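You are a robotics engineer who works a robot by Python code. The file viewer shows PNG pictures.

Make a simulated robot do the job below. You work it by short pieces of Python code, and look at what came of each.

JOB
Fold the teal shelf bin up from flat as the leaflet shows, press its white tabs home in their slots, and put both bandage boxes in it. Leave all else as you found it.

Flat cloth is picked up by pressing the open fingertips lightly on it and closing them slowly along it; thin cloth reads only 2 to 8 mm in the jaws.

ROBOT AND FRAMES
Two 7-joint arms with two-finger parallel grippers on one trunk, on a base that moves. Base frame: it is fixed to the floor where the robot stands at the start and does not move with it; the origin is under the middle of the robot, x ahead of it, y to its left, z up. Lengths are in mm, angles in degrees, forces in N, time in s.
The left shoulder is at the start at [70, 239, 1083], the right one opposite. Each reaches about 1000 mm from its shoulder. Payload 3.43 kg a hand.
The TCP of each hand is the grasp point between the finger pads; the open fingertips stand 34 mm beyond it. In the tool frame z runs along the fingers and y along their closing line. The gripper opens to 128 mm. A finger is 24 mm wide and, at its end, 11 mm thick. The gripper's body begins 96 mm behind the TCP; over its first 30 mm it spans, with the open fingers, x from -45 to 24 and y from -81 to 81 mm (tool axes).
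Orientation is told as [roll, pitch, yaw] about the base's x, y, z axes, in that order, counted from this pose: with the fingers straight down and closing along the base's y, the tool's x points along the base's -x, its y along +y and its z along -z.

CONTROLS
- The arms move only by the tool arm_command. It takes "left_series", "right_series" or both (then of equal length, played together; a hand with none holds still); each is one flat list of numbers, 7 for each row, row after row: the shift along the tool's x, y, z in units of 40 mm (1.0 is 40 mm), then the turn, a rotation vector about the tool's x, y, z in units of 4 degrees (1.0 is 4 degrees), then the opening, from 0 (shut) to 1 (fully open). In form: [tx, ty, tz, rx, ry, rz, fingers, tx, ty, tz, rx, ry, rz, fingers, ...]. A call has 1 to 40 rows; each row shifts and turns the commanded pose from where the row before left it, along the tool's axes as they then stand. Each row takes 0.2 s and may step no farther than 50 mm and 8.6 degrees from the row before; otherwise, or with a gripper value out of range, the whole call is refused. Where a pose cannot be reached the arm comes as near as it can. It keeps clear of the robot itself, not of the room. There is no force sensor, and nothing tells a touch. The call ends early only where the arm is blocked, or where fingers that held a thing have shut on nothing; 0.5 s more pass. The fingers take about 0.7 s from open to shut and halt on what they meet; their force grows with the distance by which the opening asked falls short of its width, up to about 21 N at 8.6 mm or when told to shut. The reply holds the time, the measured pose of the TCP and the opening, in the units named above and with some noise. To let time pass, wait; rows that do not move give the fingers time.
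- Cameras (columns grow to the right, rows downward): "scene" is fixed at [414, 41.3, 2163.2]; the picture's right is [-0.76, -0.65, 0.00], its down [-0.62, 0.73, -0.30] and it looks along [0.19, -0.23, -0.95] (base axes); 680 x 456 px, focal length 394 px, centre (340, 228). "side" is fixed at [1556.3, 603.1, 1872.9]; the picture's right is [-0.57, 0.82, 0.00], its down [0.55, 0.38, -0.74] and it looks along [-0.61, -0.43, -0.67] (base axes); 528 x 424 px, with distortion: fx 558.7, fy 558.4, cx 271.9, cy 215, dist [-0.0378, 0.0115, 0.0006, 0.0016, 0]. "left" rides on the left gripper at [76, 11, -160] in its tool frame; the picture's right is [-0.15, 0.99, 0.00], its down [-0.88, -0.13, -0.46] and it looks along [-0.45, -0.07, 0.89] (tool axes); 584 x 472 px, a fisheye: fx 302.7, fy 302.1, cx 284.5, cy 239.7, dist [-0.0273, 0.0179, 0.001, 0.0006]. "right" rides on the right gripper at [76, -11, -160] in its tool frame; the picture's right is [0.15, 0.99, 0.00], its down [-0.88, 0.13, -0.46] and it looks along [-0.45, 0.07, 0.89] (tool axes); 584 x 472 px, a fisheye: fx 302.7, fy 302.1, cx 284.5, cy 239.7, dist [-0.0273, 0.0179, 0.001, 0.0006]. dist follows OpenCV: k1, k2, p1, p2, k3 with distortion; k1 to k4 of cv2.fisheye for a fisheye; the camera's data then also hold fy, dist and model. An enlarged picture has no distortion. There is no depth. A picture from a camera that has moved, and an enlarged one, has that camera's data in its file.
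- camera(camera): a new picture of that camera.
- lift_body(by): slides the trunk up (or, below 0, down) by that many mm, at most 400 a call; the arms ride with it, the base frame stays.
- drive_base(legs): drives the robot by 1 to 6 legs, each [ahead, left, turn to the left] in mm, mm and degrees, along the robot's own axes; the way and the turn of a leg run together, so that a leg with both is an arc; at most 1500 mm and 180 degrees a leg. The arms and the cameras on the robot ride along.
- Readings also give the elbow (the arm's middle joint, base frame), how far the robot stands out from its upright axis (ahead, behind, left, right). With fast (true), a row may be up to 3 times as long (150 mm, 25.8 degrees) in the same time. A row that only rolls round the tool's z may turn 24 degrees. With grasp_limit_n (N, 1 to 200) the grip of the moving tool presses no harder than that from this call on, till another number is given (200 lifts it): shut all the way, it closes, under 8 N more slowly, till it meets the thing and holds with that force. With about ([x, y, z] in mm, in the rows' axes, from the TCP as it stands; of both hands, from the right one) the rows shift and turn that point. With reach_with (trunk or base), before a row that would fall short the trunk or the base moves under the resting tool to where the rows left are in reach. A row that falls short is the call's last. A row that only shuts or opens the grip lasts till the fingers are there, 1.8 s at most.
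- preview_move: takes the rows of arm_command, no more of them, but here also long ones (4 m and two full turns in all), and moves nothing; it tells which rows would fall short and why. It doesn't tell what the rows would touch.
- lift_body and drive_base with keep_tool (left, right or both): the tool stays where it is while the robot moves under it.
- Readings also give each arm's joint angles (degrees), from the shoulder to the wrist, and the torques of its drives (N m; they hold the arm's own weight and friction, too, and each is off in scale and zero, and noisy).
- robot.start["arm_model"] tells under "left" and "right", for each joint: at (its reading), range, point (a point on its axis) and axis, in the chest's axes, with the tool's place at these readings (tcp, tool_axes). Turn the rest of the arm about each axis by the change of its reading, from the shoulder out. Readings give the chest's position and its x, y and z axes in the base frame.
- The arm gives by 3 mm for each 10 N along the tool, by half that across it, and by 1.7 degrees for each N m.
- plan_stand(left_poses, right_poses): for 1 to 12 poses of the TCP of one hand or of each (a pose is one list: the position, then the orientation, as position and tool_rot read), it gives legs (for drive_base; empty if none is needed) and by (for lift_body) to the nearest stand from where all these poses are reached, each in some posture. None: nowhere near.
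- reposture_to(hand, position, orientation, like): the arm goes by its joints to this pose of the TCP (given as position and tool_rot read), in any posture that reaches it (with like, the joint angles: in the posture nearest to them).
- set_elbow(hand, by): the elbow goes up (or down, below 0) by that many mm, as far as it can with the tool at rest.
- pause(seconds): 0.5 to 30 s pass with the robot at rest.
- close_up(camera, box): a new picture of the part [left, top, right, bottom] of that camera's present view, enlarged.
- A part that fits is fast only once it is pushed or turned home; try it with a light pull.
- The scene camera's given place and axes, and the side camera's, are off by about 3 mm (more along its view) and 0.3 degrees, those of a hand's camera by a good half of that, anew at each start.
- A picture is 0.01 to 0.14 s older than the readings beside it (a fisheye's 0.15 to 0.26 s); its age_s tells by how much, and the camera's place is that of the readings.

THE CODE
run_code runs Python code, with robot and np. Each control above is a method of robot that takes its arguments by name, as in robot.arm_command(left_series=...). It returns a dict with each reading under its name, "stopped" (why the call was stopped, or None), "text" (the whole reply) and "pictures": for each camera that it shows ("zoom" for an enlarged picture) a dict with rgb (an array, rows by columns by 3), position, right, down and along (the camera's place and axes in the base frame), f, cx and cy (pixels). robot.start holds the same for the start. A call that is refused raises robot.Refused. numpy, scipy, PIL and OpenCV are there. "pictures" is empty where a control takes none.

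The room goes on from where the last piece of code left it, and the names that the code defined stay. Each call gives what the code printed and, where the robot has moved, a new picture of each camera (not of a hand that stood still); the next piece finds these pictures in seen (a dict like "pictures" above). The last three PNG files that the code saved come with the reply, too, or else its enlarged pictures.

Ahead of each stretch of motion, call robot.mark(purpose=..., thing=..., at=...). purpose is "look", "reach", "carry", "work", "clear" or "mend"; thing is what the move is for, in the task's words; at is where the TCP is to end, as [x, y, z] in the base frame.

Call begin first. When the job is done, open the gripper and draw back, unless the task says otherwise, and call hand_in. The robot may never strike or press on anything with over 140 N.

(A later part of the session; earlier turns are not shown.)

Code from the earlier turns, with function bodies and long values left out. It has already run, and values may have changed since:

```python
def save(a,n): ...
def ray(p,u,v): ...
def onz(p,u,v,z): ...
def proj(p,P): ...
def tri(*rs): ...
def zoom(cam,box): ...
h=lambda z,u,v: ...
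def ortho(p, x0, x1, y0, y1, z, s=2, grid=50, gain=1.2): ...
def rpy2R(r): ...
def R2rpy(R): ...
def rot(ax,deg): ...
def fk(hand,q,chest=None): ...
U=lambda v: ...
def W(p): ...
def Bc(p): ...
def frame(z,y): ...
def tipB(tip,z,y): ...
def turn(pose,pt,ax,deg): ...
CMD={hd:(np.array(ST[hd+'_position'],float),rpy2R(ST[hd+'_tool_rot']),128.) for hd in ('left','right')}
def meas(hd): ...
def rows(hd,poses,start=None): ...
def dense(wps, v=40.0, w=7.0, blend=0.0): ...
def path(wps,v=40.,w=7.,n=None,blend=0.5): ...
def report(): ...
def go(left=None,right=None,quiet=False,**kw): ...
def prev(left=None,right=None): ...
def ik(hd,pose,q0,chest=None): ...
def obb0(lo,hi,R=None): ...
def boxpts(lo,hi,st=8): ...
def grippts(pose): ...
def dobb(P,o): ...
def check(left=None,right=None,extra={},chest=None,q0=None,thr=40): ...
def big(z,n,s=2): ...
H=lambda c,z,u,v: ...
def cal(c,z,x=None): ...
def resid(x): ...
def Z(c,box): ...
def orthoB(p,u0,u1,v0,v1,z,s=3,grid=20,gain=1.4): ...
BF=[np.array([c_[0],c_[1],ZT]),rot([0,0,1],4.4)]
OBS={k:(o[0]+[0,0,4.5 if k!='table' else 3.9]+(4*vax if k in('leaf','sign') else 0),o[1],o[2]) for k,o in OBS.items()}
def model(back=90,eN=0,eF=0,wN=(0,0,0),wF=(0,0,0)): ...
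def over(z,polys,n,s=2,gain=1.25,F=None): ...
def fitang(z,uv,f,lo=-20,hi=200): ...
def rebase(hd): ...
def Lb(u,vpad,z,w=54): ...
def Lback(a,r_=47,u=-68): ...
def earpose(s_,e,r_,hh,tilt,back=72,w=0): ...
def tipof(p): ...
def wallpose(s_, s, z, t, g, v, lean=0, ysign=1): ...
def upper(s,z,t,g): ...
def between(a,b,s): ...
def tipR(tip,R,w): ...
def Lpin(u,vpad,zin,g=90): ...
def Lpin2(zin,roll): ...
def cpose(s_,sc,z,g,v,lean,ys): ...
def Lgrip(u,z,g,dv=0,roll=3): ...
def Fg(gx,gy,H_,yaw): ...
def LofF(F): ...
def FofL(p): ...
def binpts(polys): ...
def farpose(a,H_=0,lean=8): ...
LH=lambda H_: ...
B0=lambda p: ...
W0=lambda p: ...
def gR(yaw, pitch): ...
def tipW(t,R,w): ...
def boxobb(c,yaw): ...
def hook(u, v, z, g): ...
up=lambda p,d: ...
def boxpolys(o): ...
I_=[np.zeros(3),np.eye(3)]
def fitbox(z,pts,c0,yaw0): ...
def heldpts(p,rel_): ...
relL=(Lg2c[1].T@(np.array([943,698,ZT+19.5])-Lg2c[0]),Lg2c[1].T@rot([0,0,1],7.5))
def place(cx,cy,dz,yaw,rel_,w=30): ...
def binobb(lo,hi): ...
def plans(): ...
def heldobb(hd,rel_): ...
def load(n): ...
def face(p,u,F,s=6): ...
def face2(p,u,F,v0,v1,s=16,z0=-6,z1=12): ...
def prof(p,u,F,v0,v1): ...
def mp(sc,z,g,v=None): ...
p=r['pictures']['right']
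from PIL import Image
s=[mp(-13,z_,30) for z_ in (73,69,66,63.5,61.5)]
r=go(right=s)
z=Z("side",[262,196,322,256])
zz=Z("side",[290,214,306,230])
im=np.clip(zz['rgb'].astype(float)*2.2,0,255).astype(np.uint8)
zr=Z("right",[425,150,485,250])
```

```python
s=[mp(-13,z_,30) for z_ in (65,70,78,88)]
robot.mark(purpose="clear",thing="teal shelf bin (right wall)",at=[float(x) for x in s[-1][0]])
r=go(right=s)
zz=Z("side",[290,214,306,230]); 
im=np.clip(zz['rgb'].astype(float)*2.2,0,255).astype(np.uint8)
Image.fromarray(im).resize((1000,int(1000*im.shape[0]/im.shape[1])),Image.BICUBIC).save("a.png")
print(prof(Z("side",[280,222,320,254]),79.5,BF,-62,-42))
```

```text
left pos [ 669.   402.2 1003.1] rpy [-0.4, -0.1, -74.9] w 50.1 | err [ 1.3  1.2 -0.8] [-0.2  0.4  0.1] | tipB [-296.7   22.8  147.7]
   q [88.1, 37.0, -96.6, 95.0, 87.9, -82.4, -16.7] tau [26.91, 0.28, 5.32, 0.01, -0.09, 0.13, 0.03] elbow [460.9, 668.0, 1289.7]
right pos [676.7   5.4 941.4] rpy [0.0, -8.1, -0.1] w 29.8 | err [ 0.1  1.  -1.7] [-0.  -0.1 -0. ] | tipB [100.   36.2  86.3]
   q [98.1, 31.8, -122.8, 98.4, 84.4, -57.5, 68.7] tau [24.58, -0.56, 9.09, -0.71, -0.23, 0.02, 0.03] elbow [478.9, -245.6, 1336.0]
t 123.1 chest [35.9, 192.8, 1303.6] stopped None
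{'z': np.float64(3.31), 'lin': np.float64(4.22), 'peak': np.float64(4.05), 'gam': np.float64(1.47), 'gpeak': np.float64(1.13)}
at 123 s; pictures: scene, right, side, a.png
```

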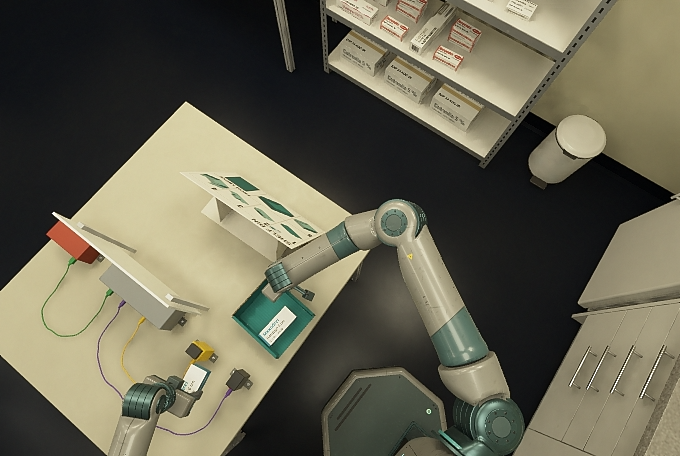

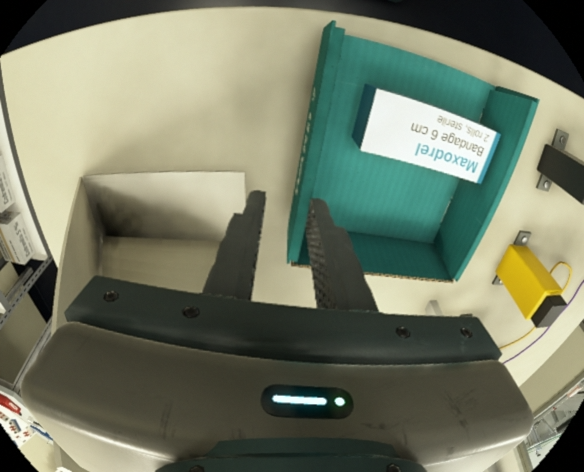

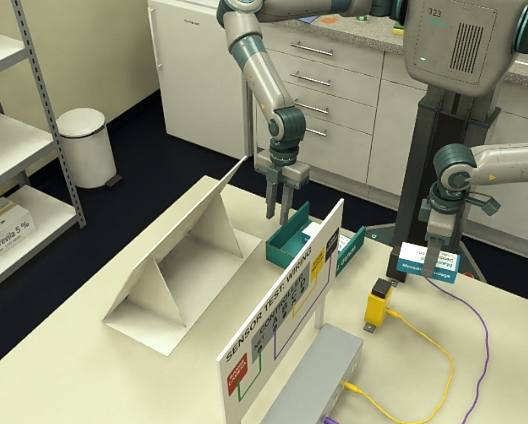

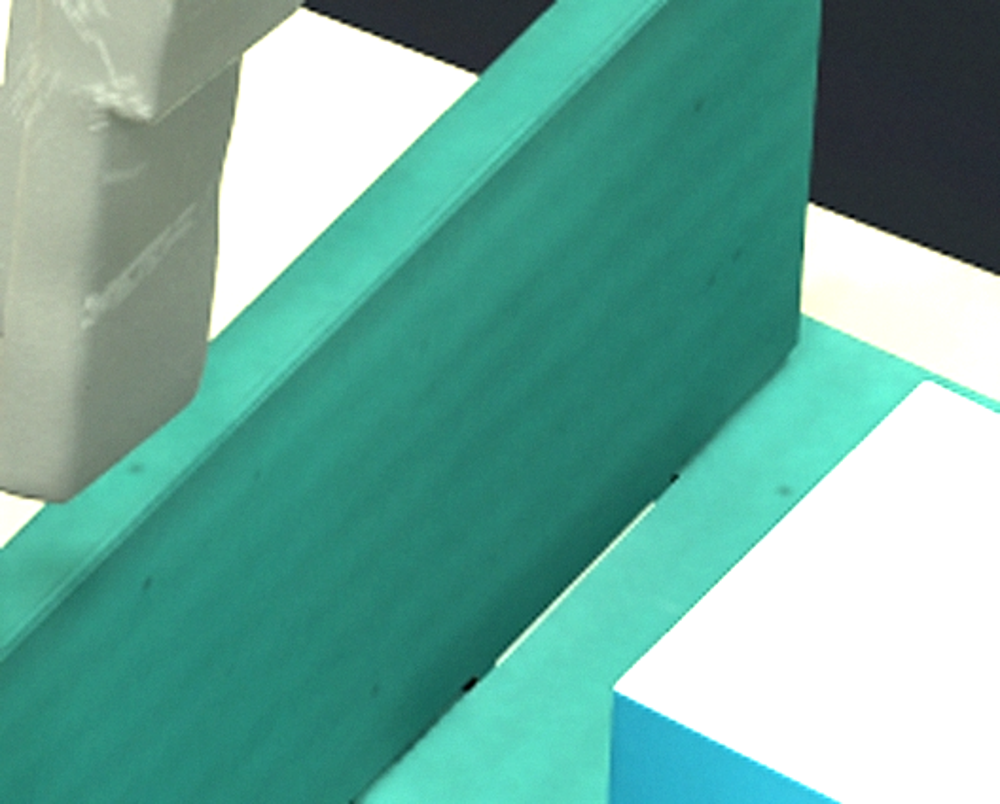

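```python
tops=[np.array([[s_*89.25,-95,66],[s_*89.25,95,66],[s_*80.2,93,66],[s_*80.2,-93,66]],float) for s_ in (-1,1)]
zs=Z("scene",[222,275,322,365]); over(zs,tops,"a.png",gain=1.5)
zr=Z("right",[400,70,560,300]); over(zr,tops,"b.png",gain=1.2)
zd=Z("side",[325,215,385,285]); over(zd,tops,"c.png",gain=1.5)
pl=lambda sc,z_: cpose(-1,sc,z_,30,20,8,-1)
print(pl(20.5,80)[0], np.round(pl(20.5,80)[1],2))
```

```text
[660.9 172.9 935.1] [[-1.   0.   0.1]
 [ 0.   1.  -0. ]
 [-0.1  0.  -1. ]]
at 123 s; pictures: a.png, b.png, c.png
```

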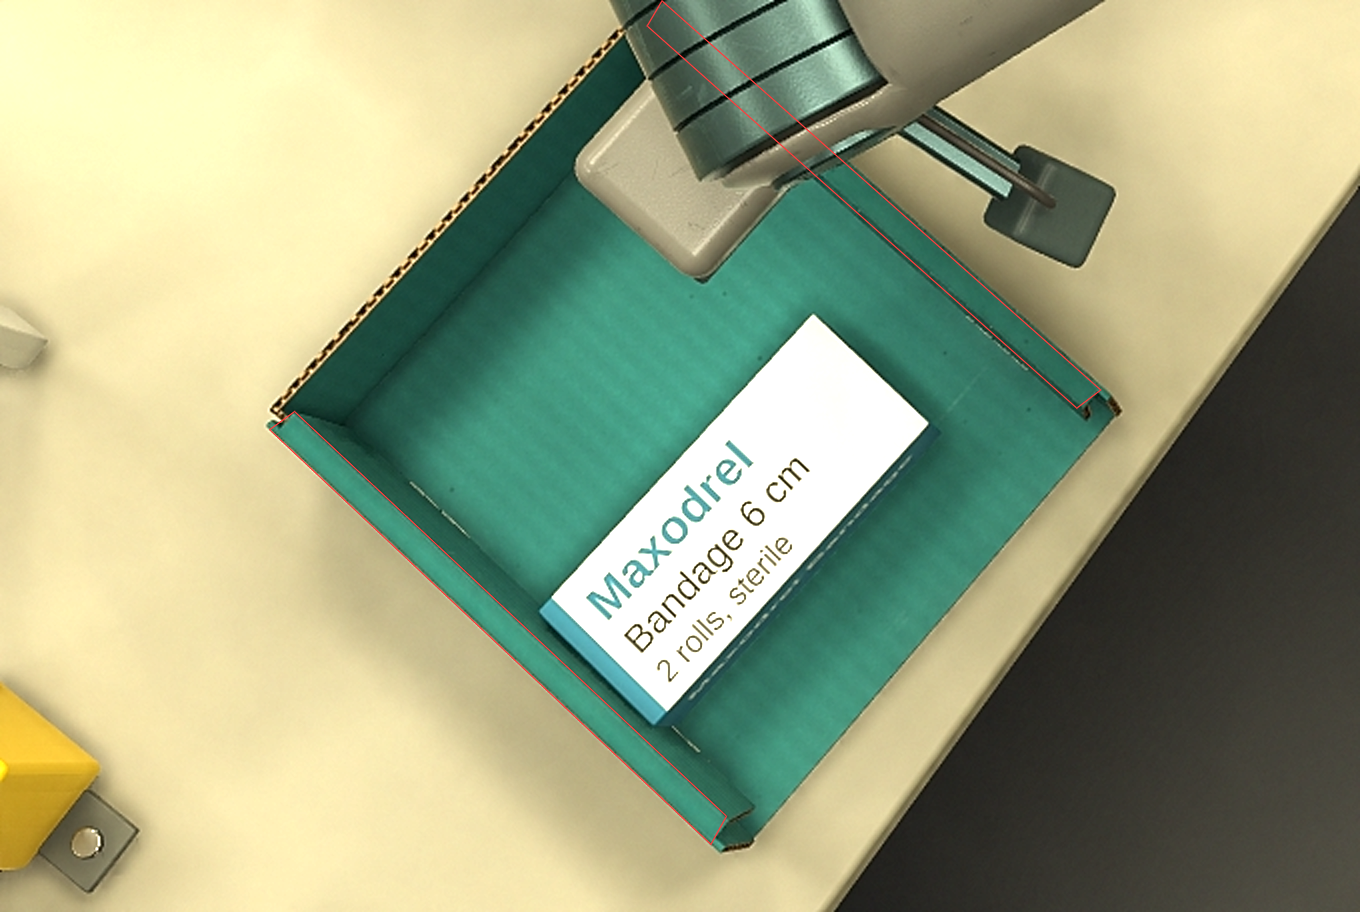

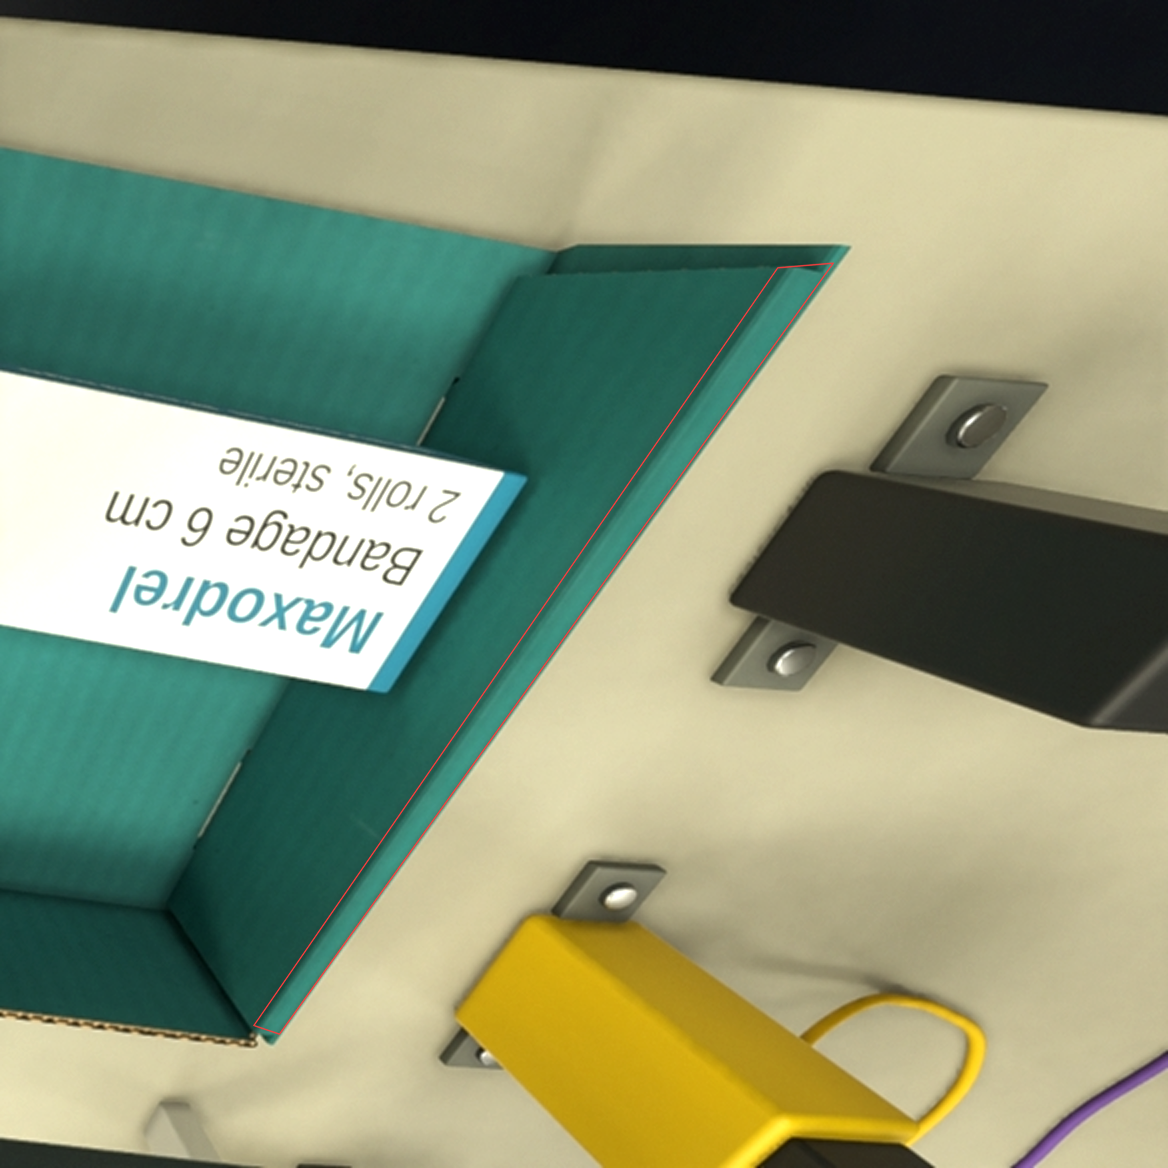

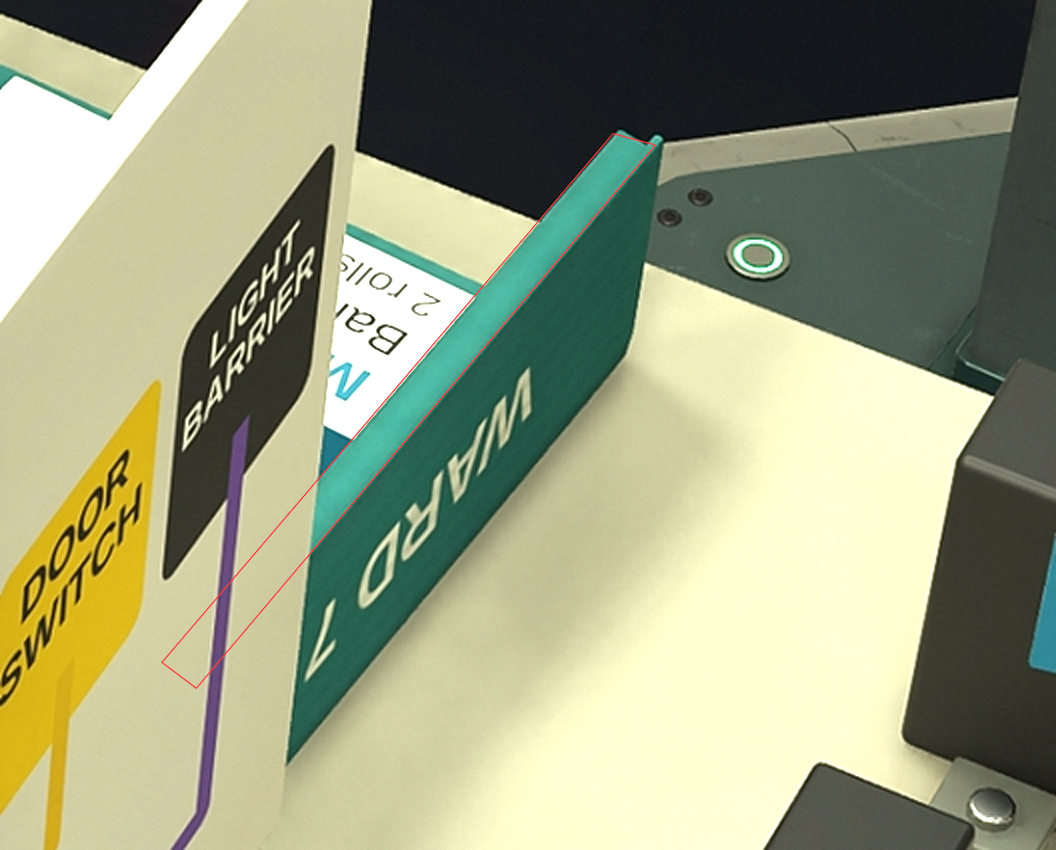

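```python
s=path([CMD['right'],cpose(-1,90,96,30,28,8,-1),pl(24,88),pl(20,75)],v=38,blend=0.4)
for x in s: print(Bc(x[0]+34*x[1][:,2]))
q=check(right=s,thr=60)
```

```text
[93.4 35.4 88.6]
[62.5 32.9 91.1]
[28.5 30.1 93.9]
[-5.5 27.  94.6]
[-39.2  23.   90.9]
[-64.5  20.2  80.7]
[-68.  20.  75.]
{('right', 'grip', 'leaf'): (16.9, 0)}
right n 7 q min [  94.5   12.3 -122.5   90.9   85.1  -60.5   68.6] max [  97.9   30.6 -119.1   97.4   86.1  -57.9   81.1]
at 123 s; pictures: none, as the robot has not moved
```

```python
robot.mark(purpose="reach",thing="white tabs of the teal shelf bin (left wall)",at=[float(x) for x in s[-1][0]])
r=go(right=s)
zd=Z("side",[325,205,385,275]); over(zd,tops,"c.png",gain=1.5)
zr=Z("right",[240,140,360,260]); over(zr,tops,"b.png",gain=1.2)
```

```text
left pos [ 668.9  402.5 1003. ] rpy [-0.4, -0.1, -74.9] w 50.1 | err [ 1.2  1.5 -0.9] [-0.2  0.4  0.1] | tipB [-297.    22.7  147.6]
   q [88.2, 37.0, -96.6, 95.1, 87.9, -82.5, -16.7] tau [27.28, 1.03, 5.44, -0.12, -0.13, 0.07, 0.06] elbow [458.2, 668.0, 1286.0]
right pos [662.4 172.5 928.3] rpy [-0.1, -8.0, -0.2] w 29.8 | err [ 1.5 -0.9 -1.8] [-0.1  0.  -0.1] | tipB [-67.   21.5  73.2]
   q [94.8, 12.7, -119.3, 91.9, 84.9, -60.3, 81.9] tau [24.47, -1.12, 8.78, -0.95, -0.34, 0.15, 0.04] elbow [525.1, -109.2, 1323.2]
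t 125.0 chest [36.8, 194.1, 1302.5] stopped None
at 125 s; pictures: scene, right, side, c.png, b.png
```

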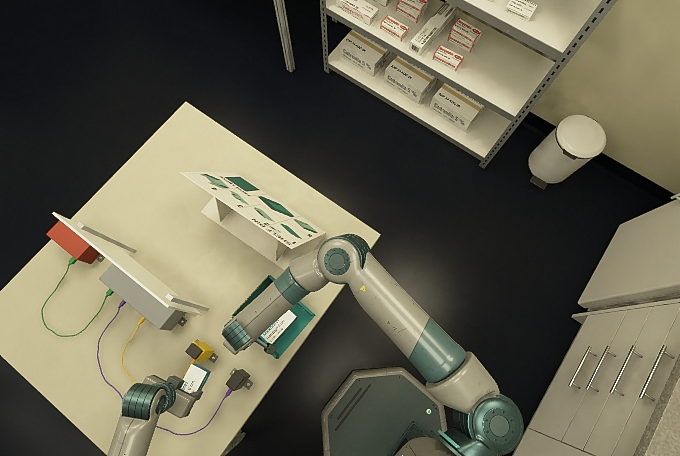

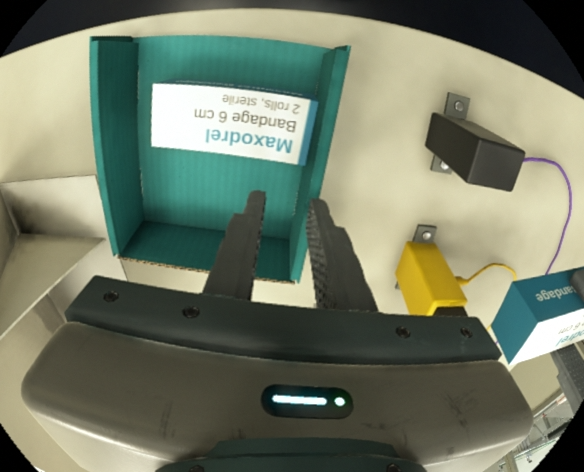

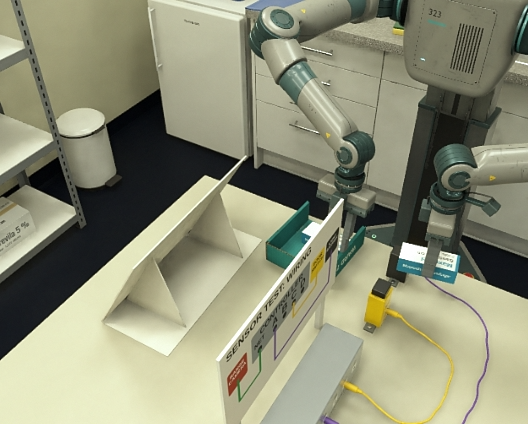

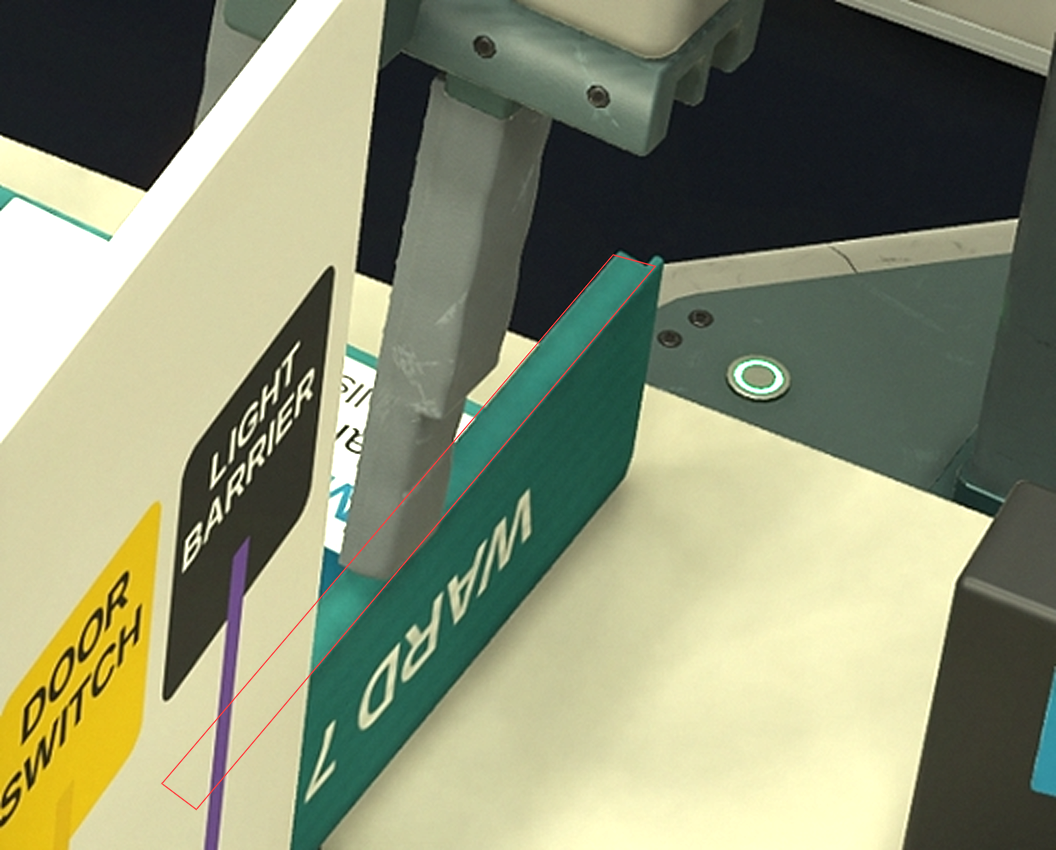

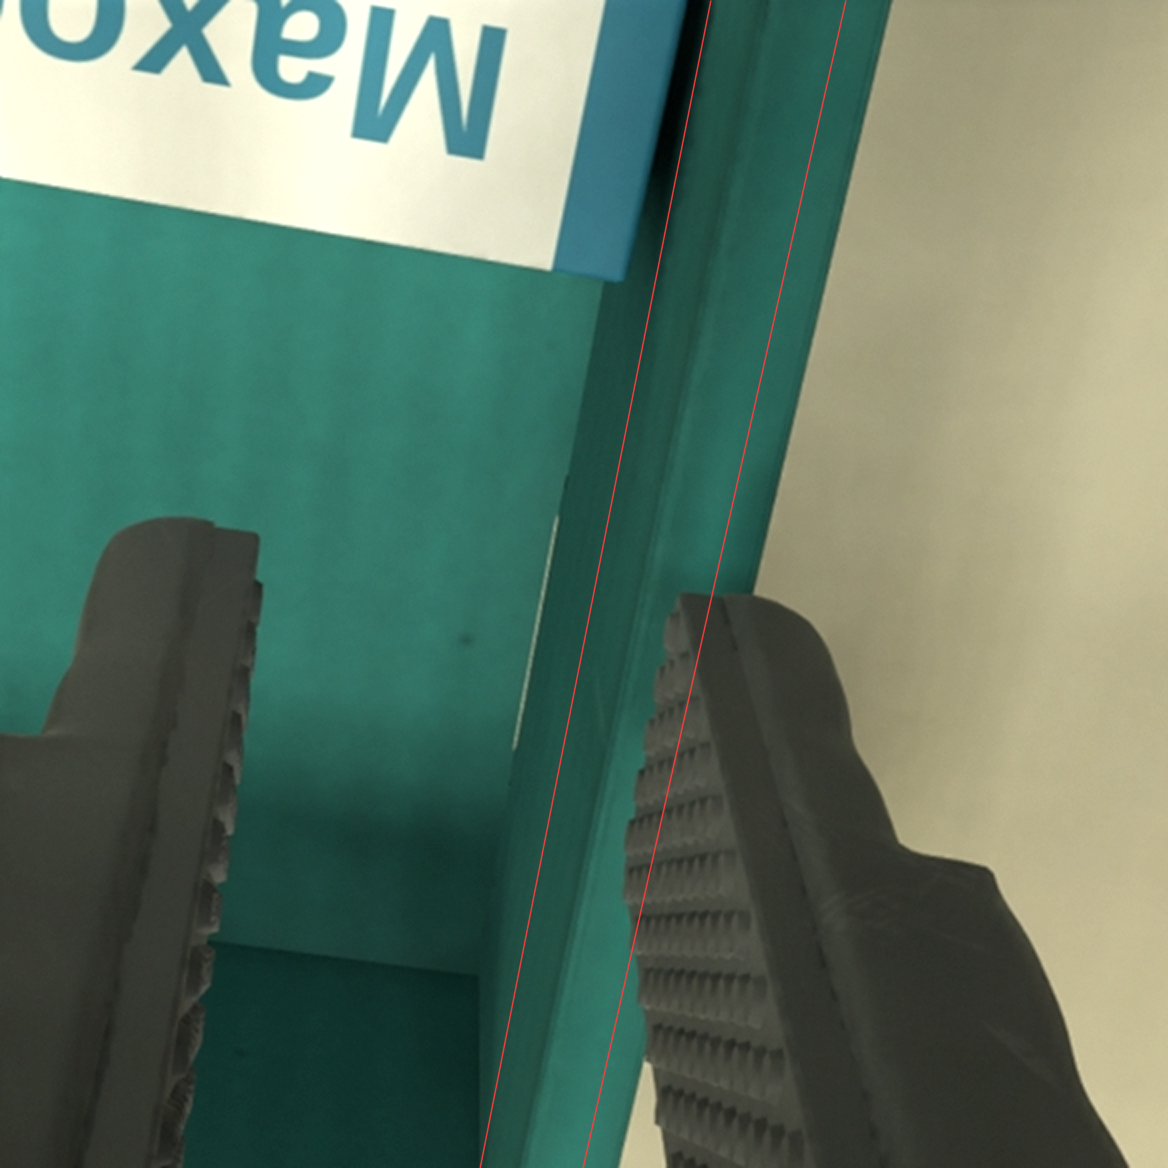

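```python
s=[pl(22.5,72.5),pl(23,69),pl(23,66),pl(23,63.5),pl(23,61.5)]
robot.mark(purpose="work",thing="white tabs of the teal shelf bin (left wall)",at=[float(x) for x in s[-1][0]])
r=go(right=s)
zd=Z("side",[325,205,385,275]); over(zd,tops,"c.png",gain=1.5)
zr=Z("right",[240,140,360,260]); over(zr,[],"b.png",gain=1.2)
print(prof(Z("side",[280,222,320,254]),79.5,BF,-62,-42))
```

```text
left pos [ 667.5  401.1 1004.3] rpy [-0.4, -0.1, -74.9] w 50.1 | err [-0.2  0.1  0.4] [-0.2  0.4  0.1] | tipB [-295.6   21.3  148.9]
   q [88.2, 37.0, -96.6, 95.0, 87.9, -82.4, -16.8] tau [27.24, 0.31, 6.03, -0.08, -0.1, 0.14, -0.06] elbow [458.2, 668.0, 1286.0]
right pos [661.3 171.1 922.5] rpy [0.1, -8.2, -0.2] w 29.7 | err [0.4 0.7 5.9] [ 0.1 -0.2 -0.1] | tipB [-65.7  20.5  67.4]
   q [94.0, 12.9, -119.4, 91.7, 84.1, -59.8, 82.0] tau [19.16, -0.46, 5.98, -0.56, -0.07, 0.33, 0.0] elbow [527.4, -114.0, 1318.5]
t 126.2 chest [35.8, 193.8, 1303.2] stopped None
{'z': np.float64(4.12), 'lin': np.float64(4.68), 'peak': np.float64(4.38), 'gam': np.float64(1.6), 'gpeak': np.float64(1.18)}
at 126 s; pictures: scene, right, side, c.png, b.png
```

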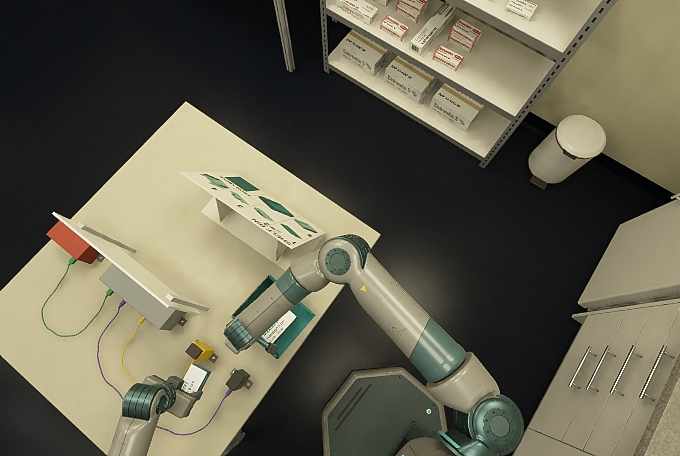

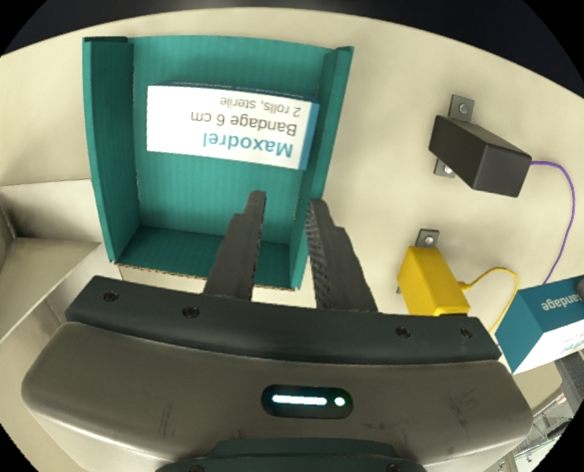

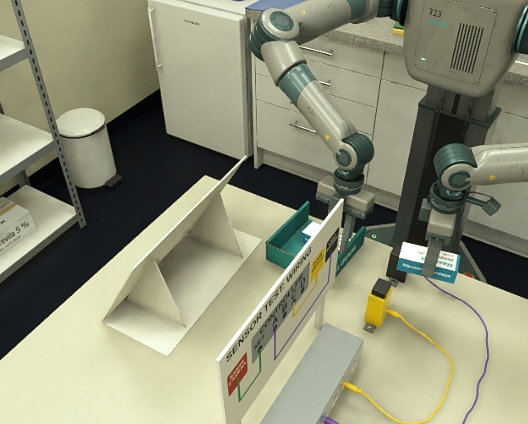

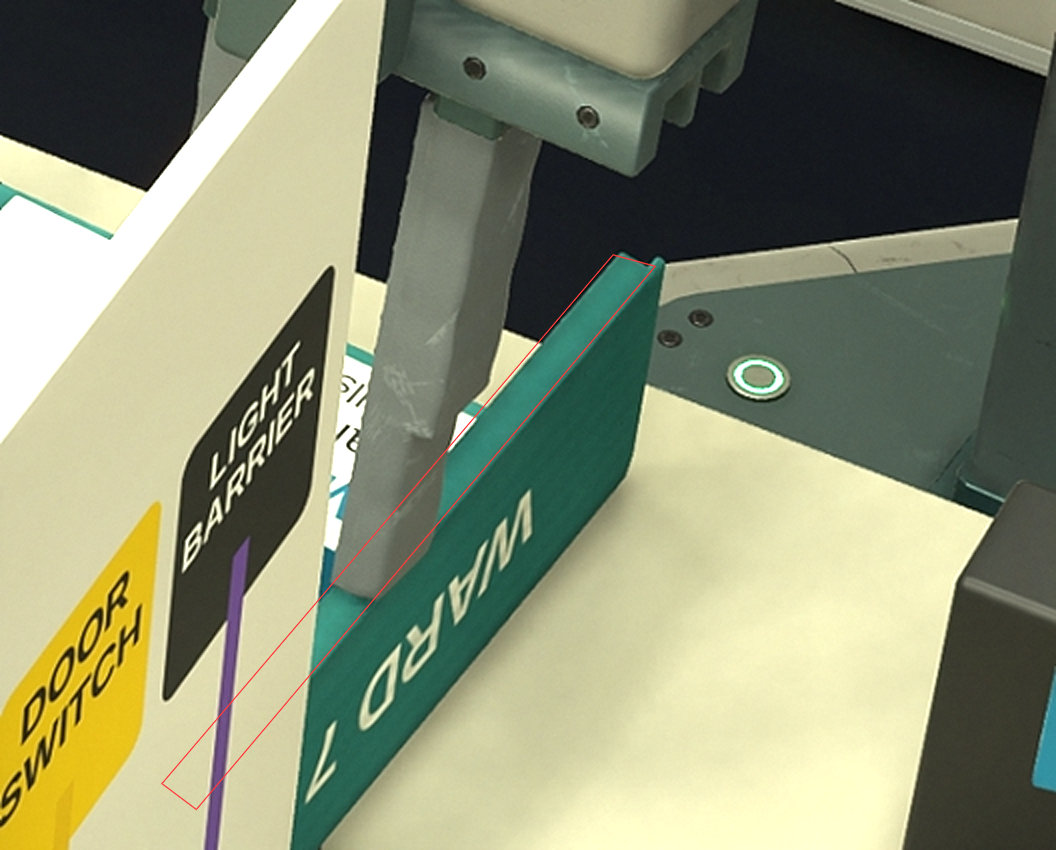

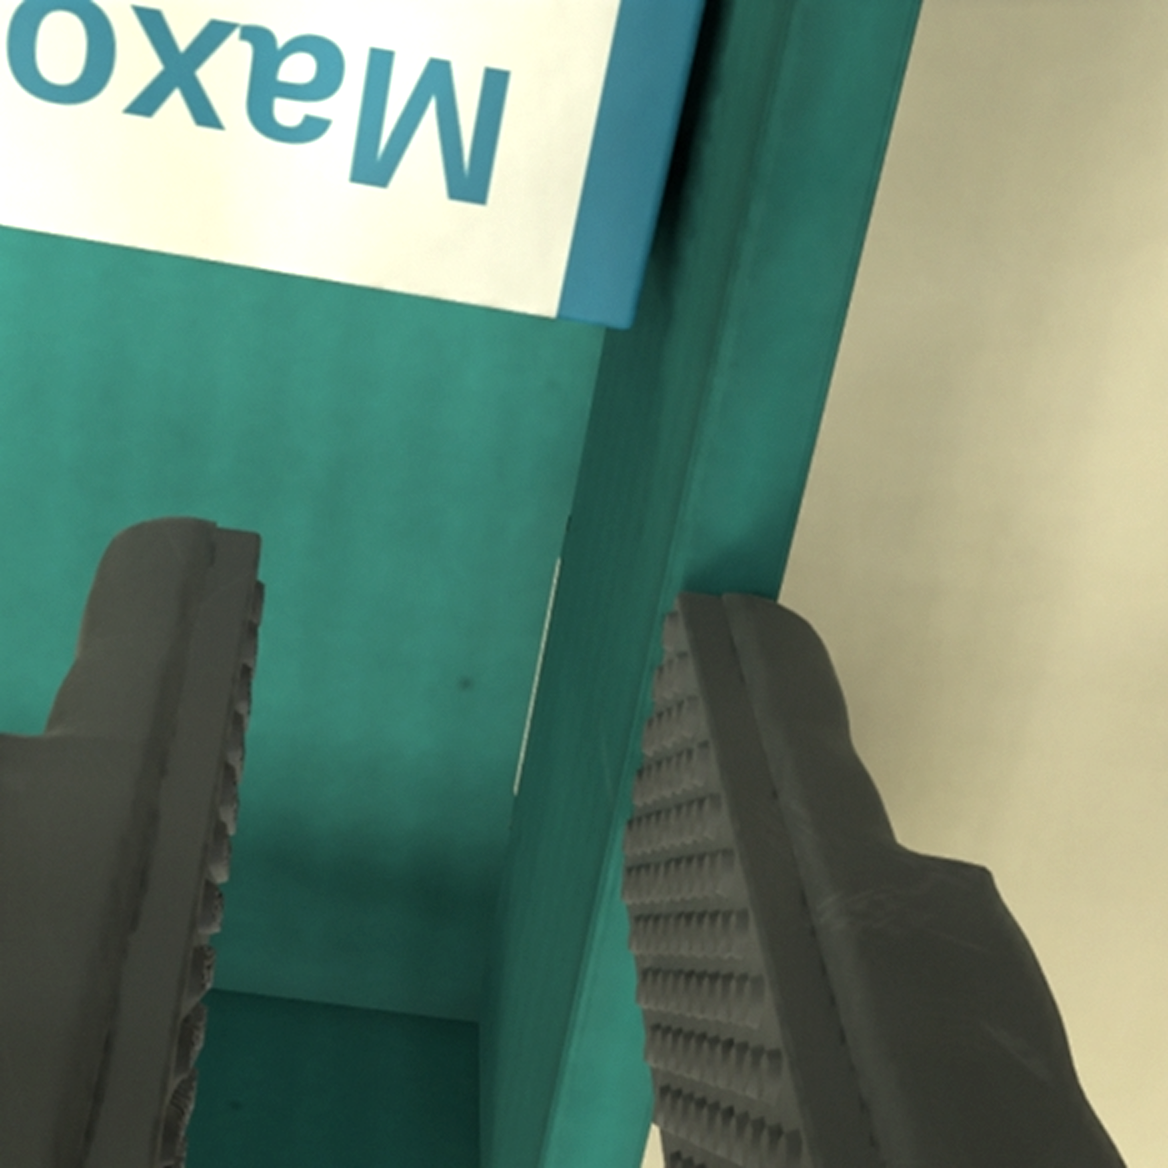

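```python
Rr=CMD['right'][1]
endR=(np.array([545.,-105,1020]),Rr,80)
s0=[pl(23,65),pl(23,71)]
s1=path([s0[-1],pl(26,100),(np.array([610.,70,1000]),Rr,50),endR],v=42,blend=0.5)
s=s0+s1
for x in s: print(Bc(x[0]+34*x[1][:,2]),round(x[2]))
q=check(right=s,thr=70)
```

```text
[-65.  20.  65.] 30
[-65.  20.  71.] 30
[-64.   19.9  78.3] 30
[-49.6  13.4 103.1] 33
[-17.   -3.4 120.7] 39
[ 17.7 -21.3 136.4] 46
[ 54.4 -37.5 146.7] 53
[ 93.4 -52.1 151.5] 60
[132.5 -66.5 156. ] 67
[171.5 -81.  160.5] 73
[203.5 -92.8 164.1] 79
[210.6 -95.4 164.9] 80
{('right', 'grip', 'table'): (63.3, 0)}
right n 12 q min [  93.5   12.6 -127.5   90.7   81.   -64.2   70.8] max [ 111.8   54.4 -118.5  125.4   86.3  -59.8   83.1]
at 126 s; pictures: none, as the robot has not moved
```

```python
robot.mark(purpose="clear",thing="teal shelf bin",at=[float(x) for x in s[-1][0]])
r=go(right=s)
print(prof(Z("side",[280,222,320,254]),79.5,BF,-62,-42))
zs=Z("scene",[222,275,322,365]); over(zs,tops,"a.png",gain=1.5)
z=Z("side",[262,196,322,256]); big(z,"b.png")
print(relL, OBS.keys())
```

```text
left pos [ 666.7  401.  1004.7] rpy [-0.4, 0.0, -74.8] w 50.1 | err [-1.   0.   0.8] [-0.1  0.4  0.2] | tipB [-295.5   20.5  149.3]
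   q [88.2, 36.9, -96.6, 94.9, 88.0, -82.5, -16.9] tau [27.87, 0.51, 5.55, 0.42, -0.06, 0.1, 0.03] elbow [457.1, 665.2, 1288.3]
right pos [ 543.4 -104.2 1015.7] rpy [0.2, -8.3, 0.0] w 78.8 | err [-1.6  0.8 -4.3] [ 0.2 -0.3  0.1] | tipB [209.7 -96.8 160.7]
   q [109.3, 56.0, -124.0, 126.4, 79.8, -66.2, 71.1] tau [16.95, -4.11, 7.96, -0.18, -0.31, 0.01, 0.1] elbow [356.3, -385.4, 1374.7]
t 129.0 chest [34.6, 193.2, 1301.7] stopped None
{'z': np.float64(3.31), 'lin': np.float64(4.13), 'peak': np.float64(3.99), 'gam': np.float64(1.42), 'gpeak': np.float64(1.11)}
(array([-1. ,  0.1, 25.5]), array([[-1.,  0., -0.],
       [-0.,  1.,  0.],
       [ 0.,  0., -1.]])) dict_keys(['table', 'black', 'yellow', 'sign', 'post', 'post2', 'ctrl', 'leaf', 'gusset', 'gussetb', 'leafbase', 'red'])
at 129 s; pictures: scene, right, side, a.png, b.png
```

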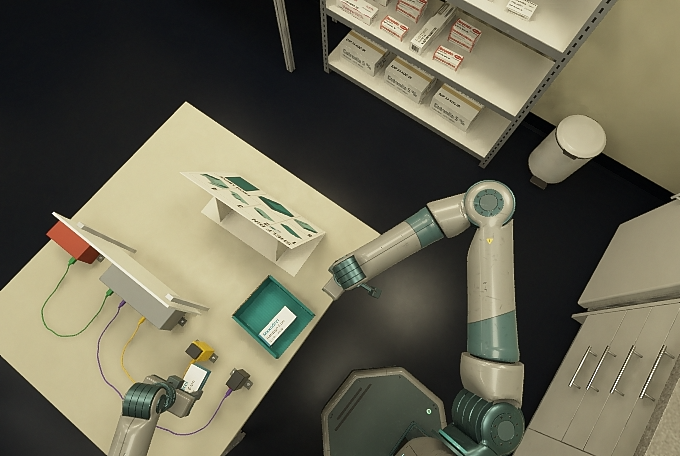

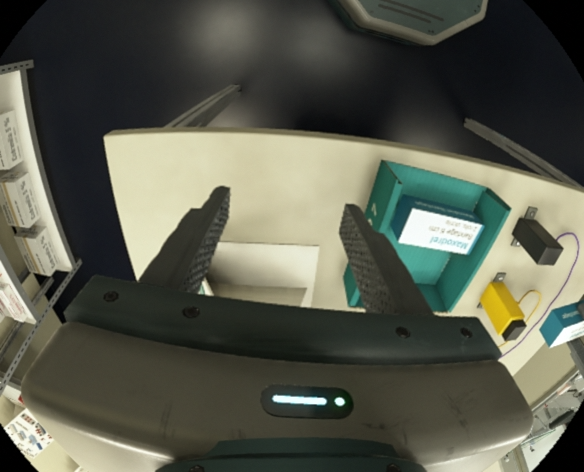

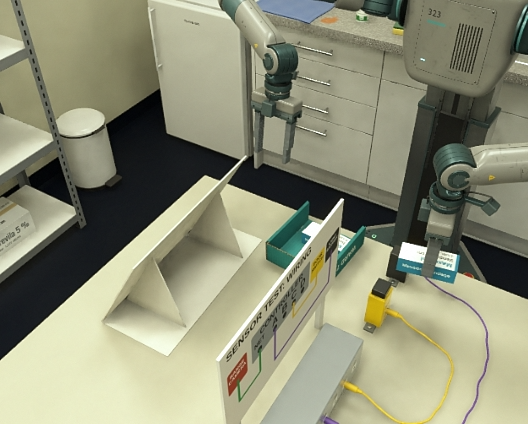

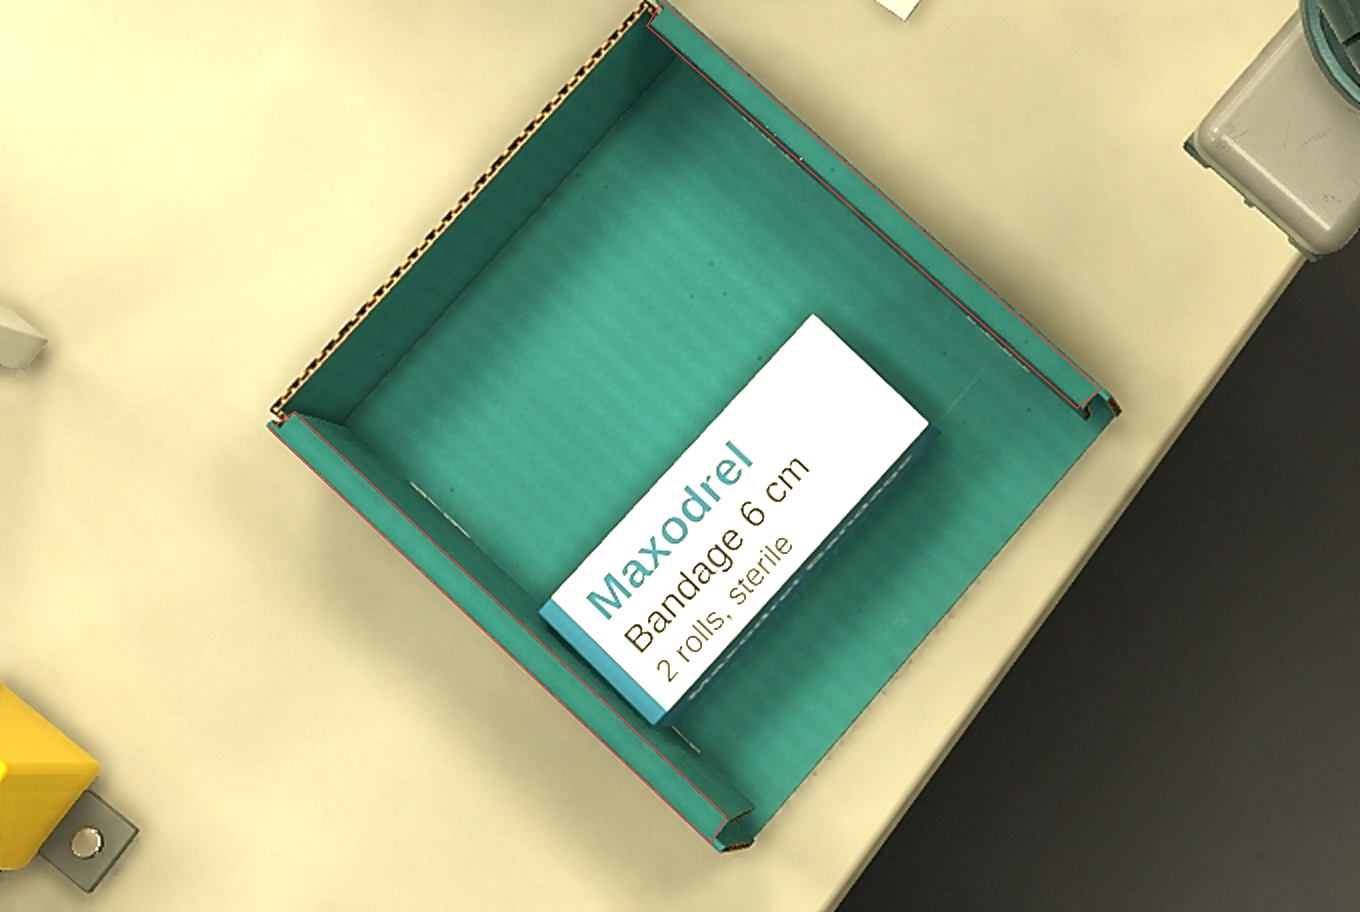

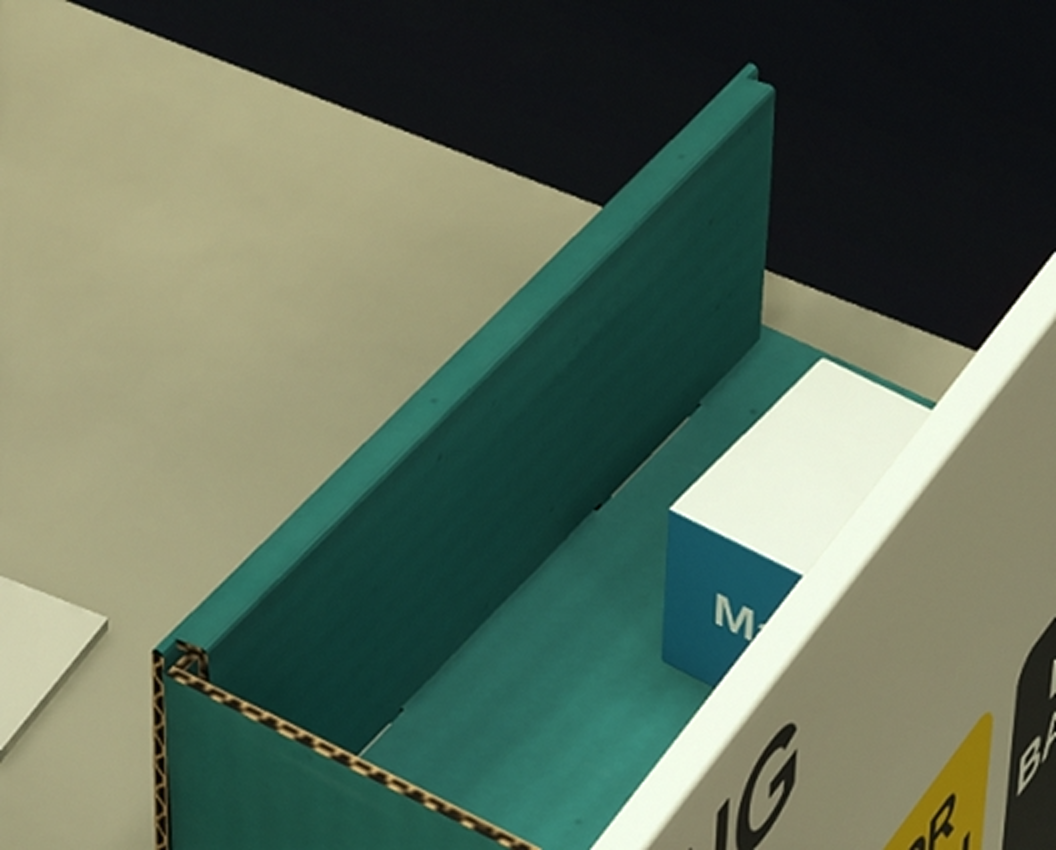

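```python
hb=heldobb('left',relL)
zd=Z("side",[385,225,475,300]); over(zd,boxpolys(hb),"a.png",gain=1.2,F=I_)
zs=Z("scene",[165,350,225,410]); over(zs,boxpolys(hb),"b.png",gain=1.2,F=I_)
BINO={'wl':binobb([-90,-97,0],[-79.5,97,66.5]),'wr':binobb([79.5,-97,0],[90,97,66.5]),'wb':binobb([-88,95,0],[88,99,66]),'box1':binobb([-78,-56,0],[46,-5,42])}
s=path([CMD['left'],place(672,250,125,-84,relL),place(688,125,108,-90.1,relL),place(690.5,105.5,80,-90.1,relL)],v=38,blend=0.5)
q=check(left=s,extra=BINO,thr=60)
for k,o in {**OBS,**BINO}.items():
    d=min(dobb(heldpts(x,relL),o).min() for x in s)
    if d<60: print(k,round(d,1))
s2=[place(690.5,105.5,d_,-90.1,relL,62) for d_ in (60,40,20,0)]
check(left=s2,extra=BINO,thr=60,q0=q)
print([np.round(x[0]) for x in s])
```

```text
{('left', 'grip', 'yellow'): (41.9, 3), ('left', 'grip', 'sign'): (57.6, 6), ('left', 'grip', 'wb'): (36.5, 10), ('left', 'grip', 'box1'): (56.8, 10)}
left n 11 q min [ 82.7  -0.9 -97.3  64.   86.5 -82.3 -24.6] max [ 88.   36.2 -96.4  94.   87.8 -80.3 -16.3]
black 44.7
yellow 29.9
wl 23.6
wr 23.8
wb 29.5
box1 47.3
{('left', 'grip', 'table'): (13.5, 3), ('left', 'grip', 'wb'): (2.1, 3), ('left', 'grip', 'box1'): (7.9, 2)}
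left n 4 q min [  76.4   -3.1 -100.1   57.6   83.2  -79.   -27.6] max [ 81.1  -1.4 -98.   62.8  85.6 -74.9 -25.2]
[array([ 668.,  396., 1004.]), array([ 669.,  368., 1002.]), array([670., 334., 999.]), array([671., 299., 997.]), array([672., 263., 995.]), array([675., 229., 991.]), array([679., 193., 986.]), array([684., 159., 981.]), array([688., 128., 971.]), array([690., 110., 953.]), array([690., 107., 949.])]
at 129 s; pictures: a.png, b.png
```

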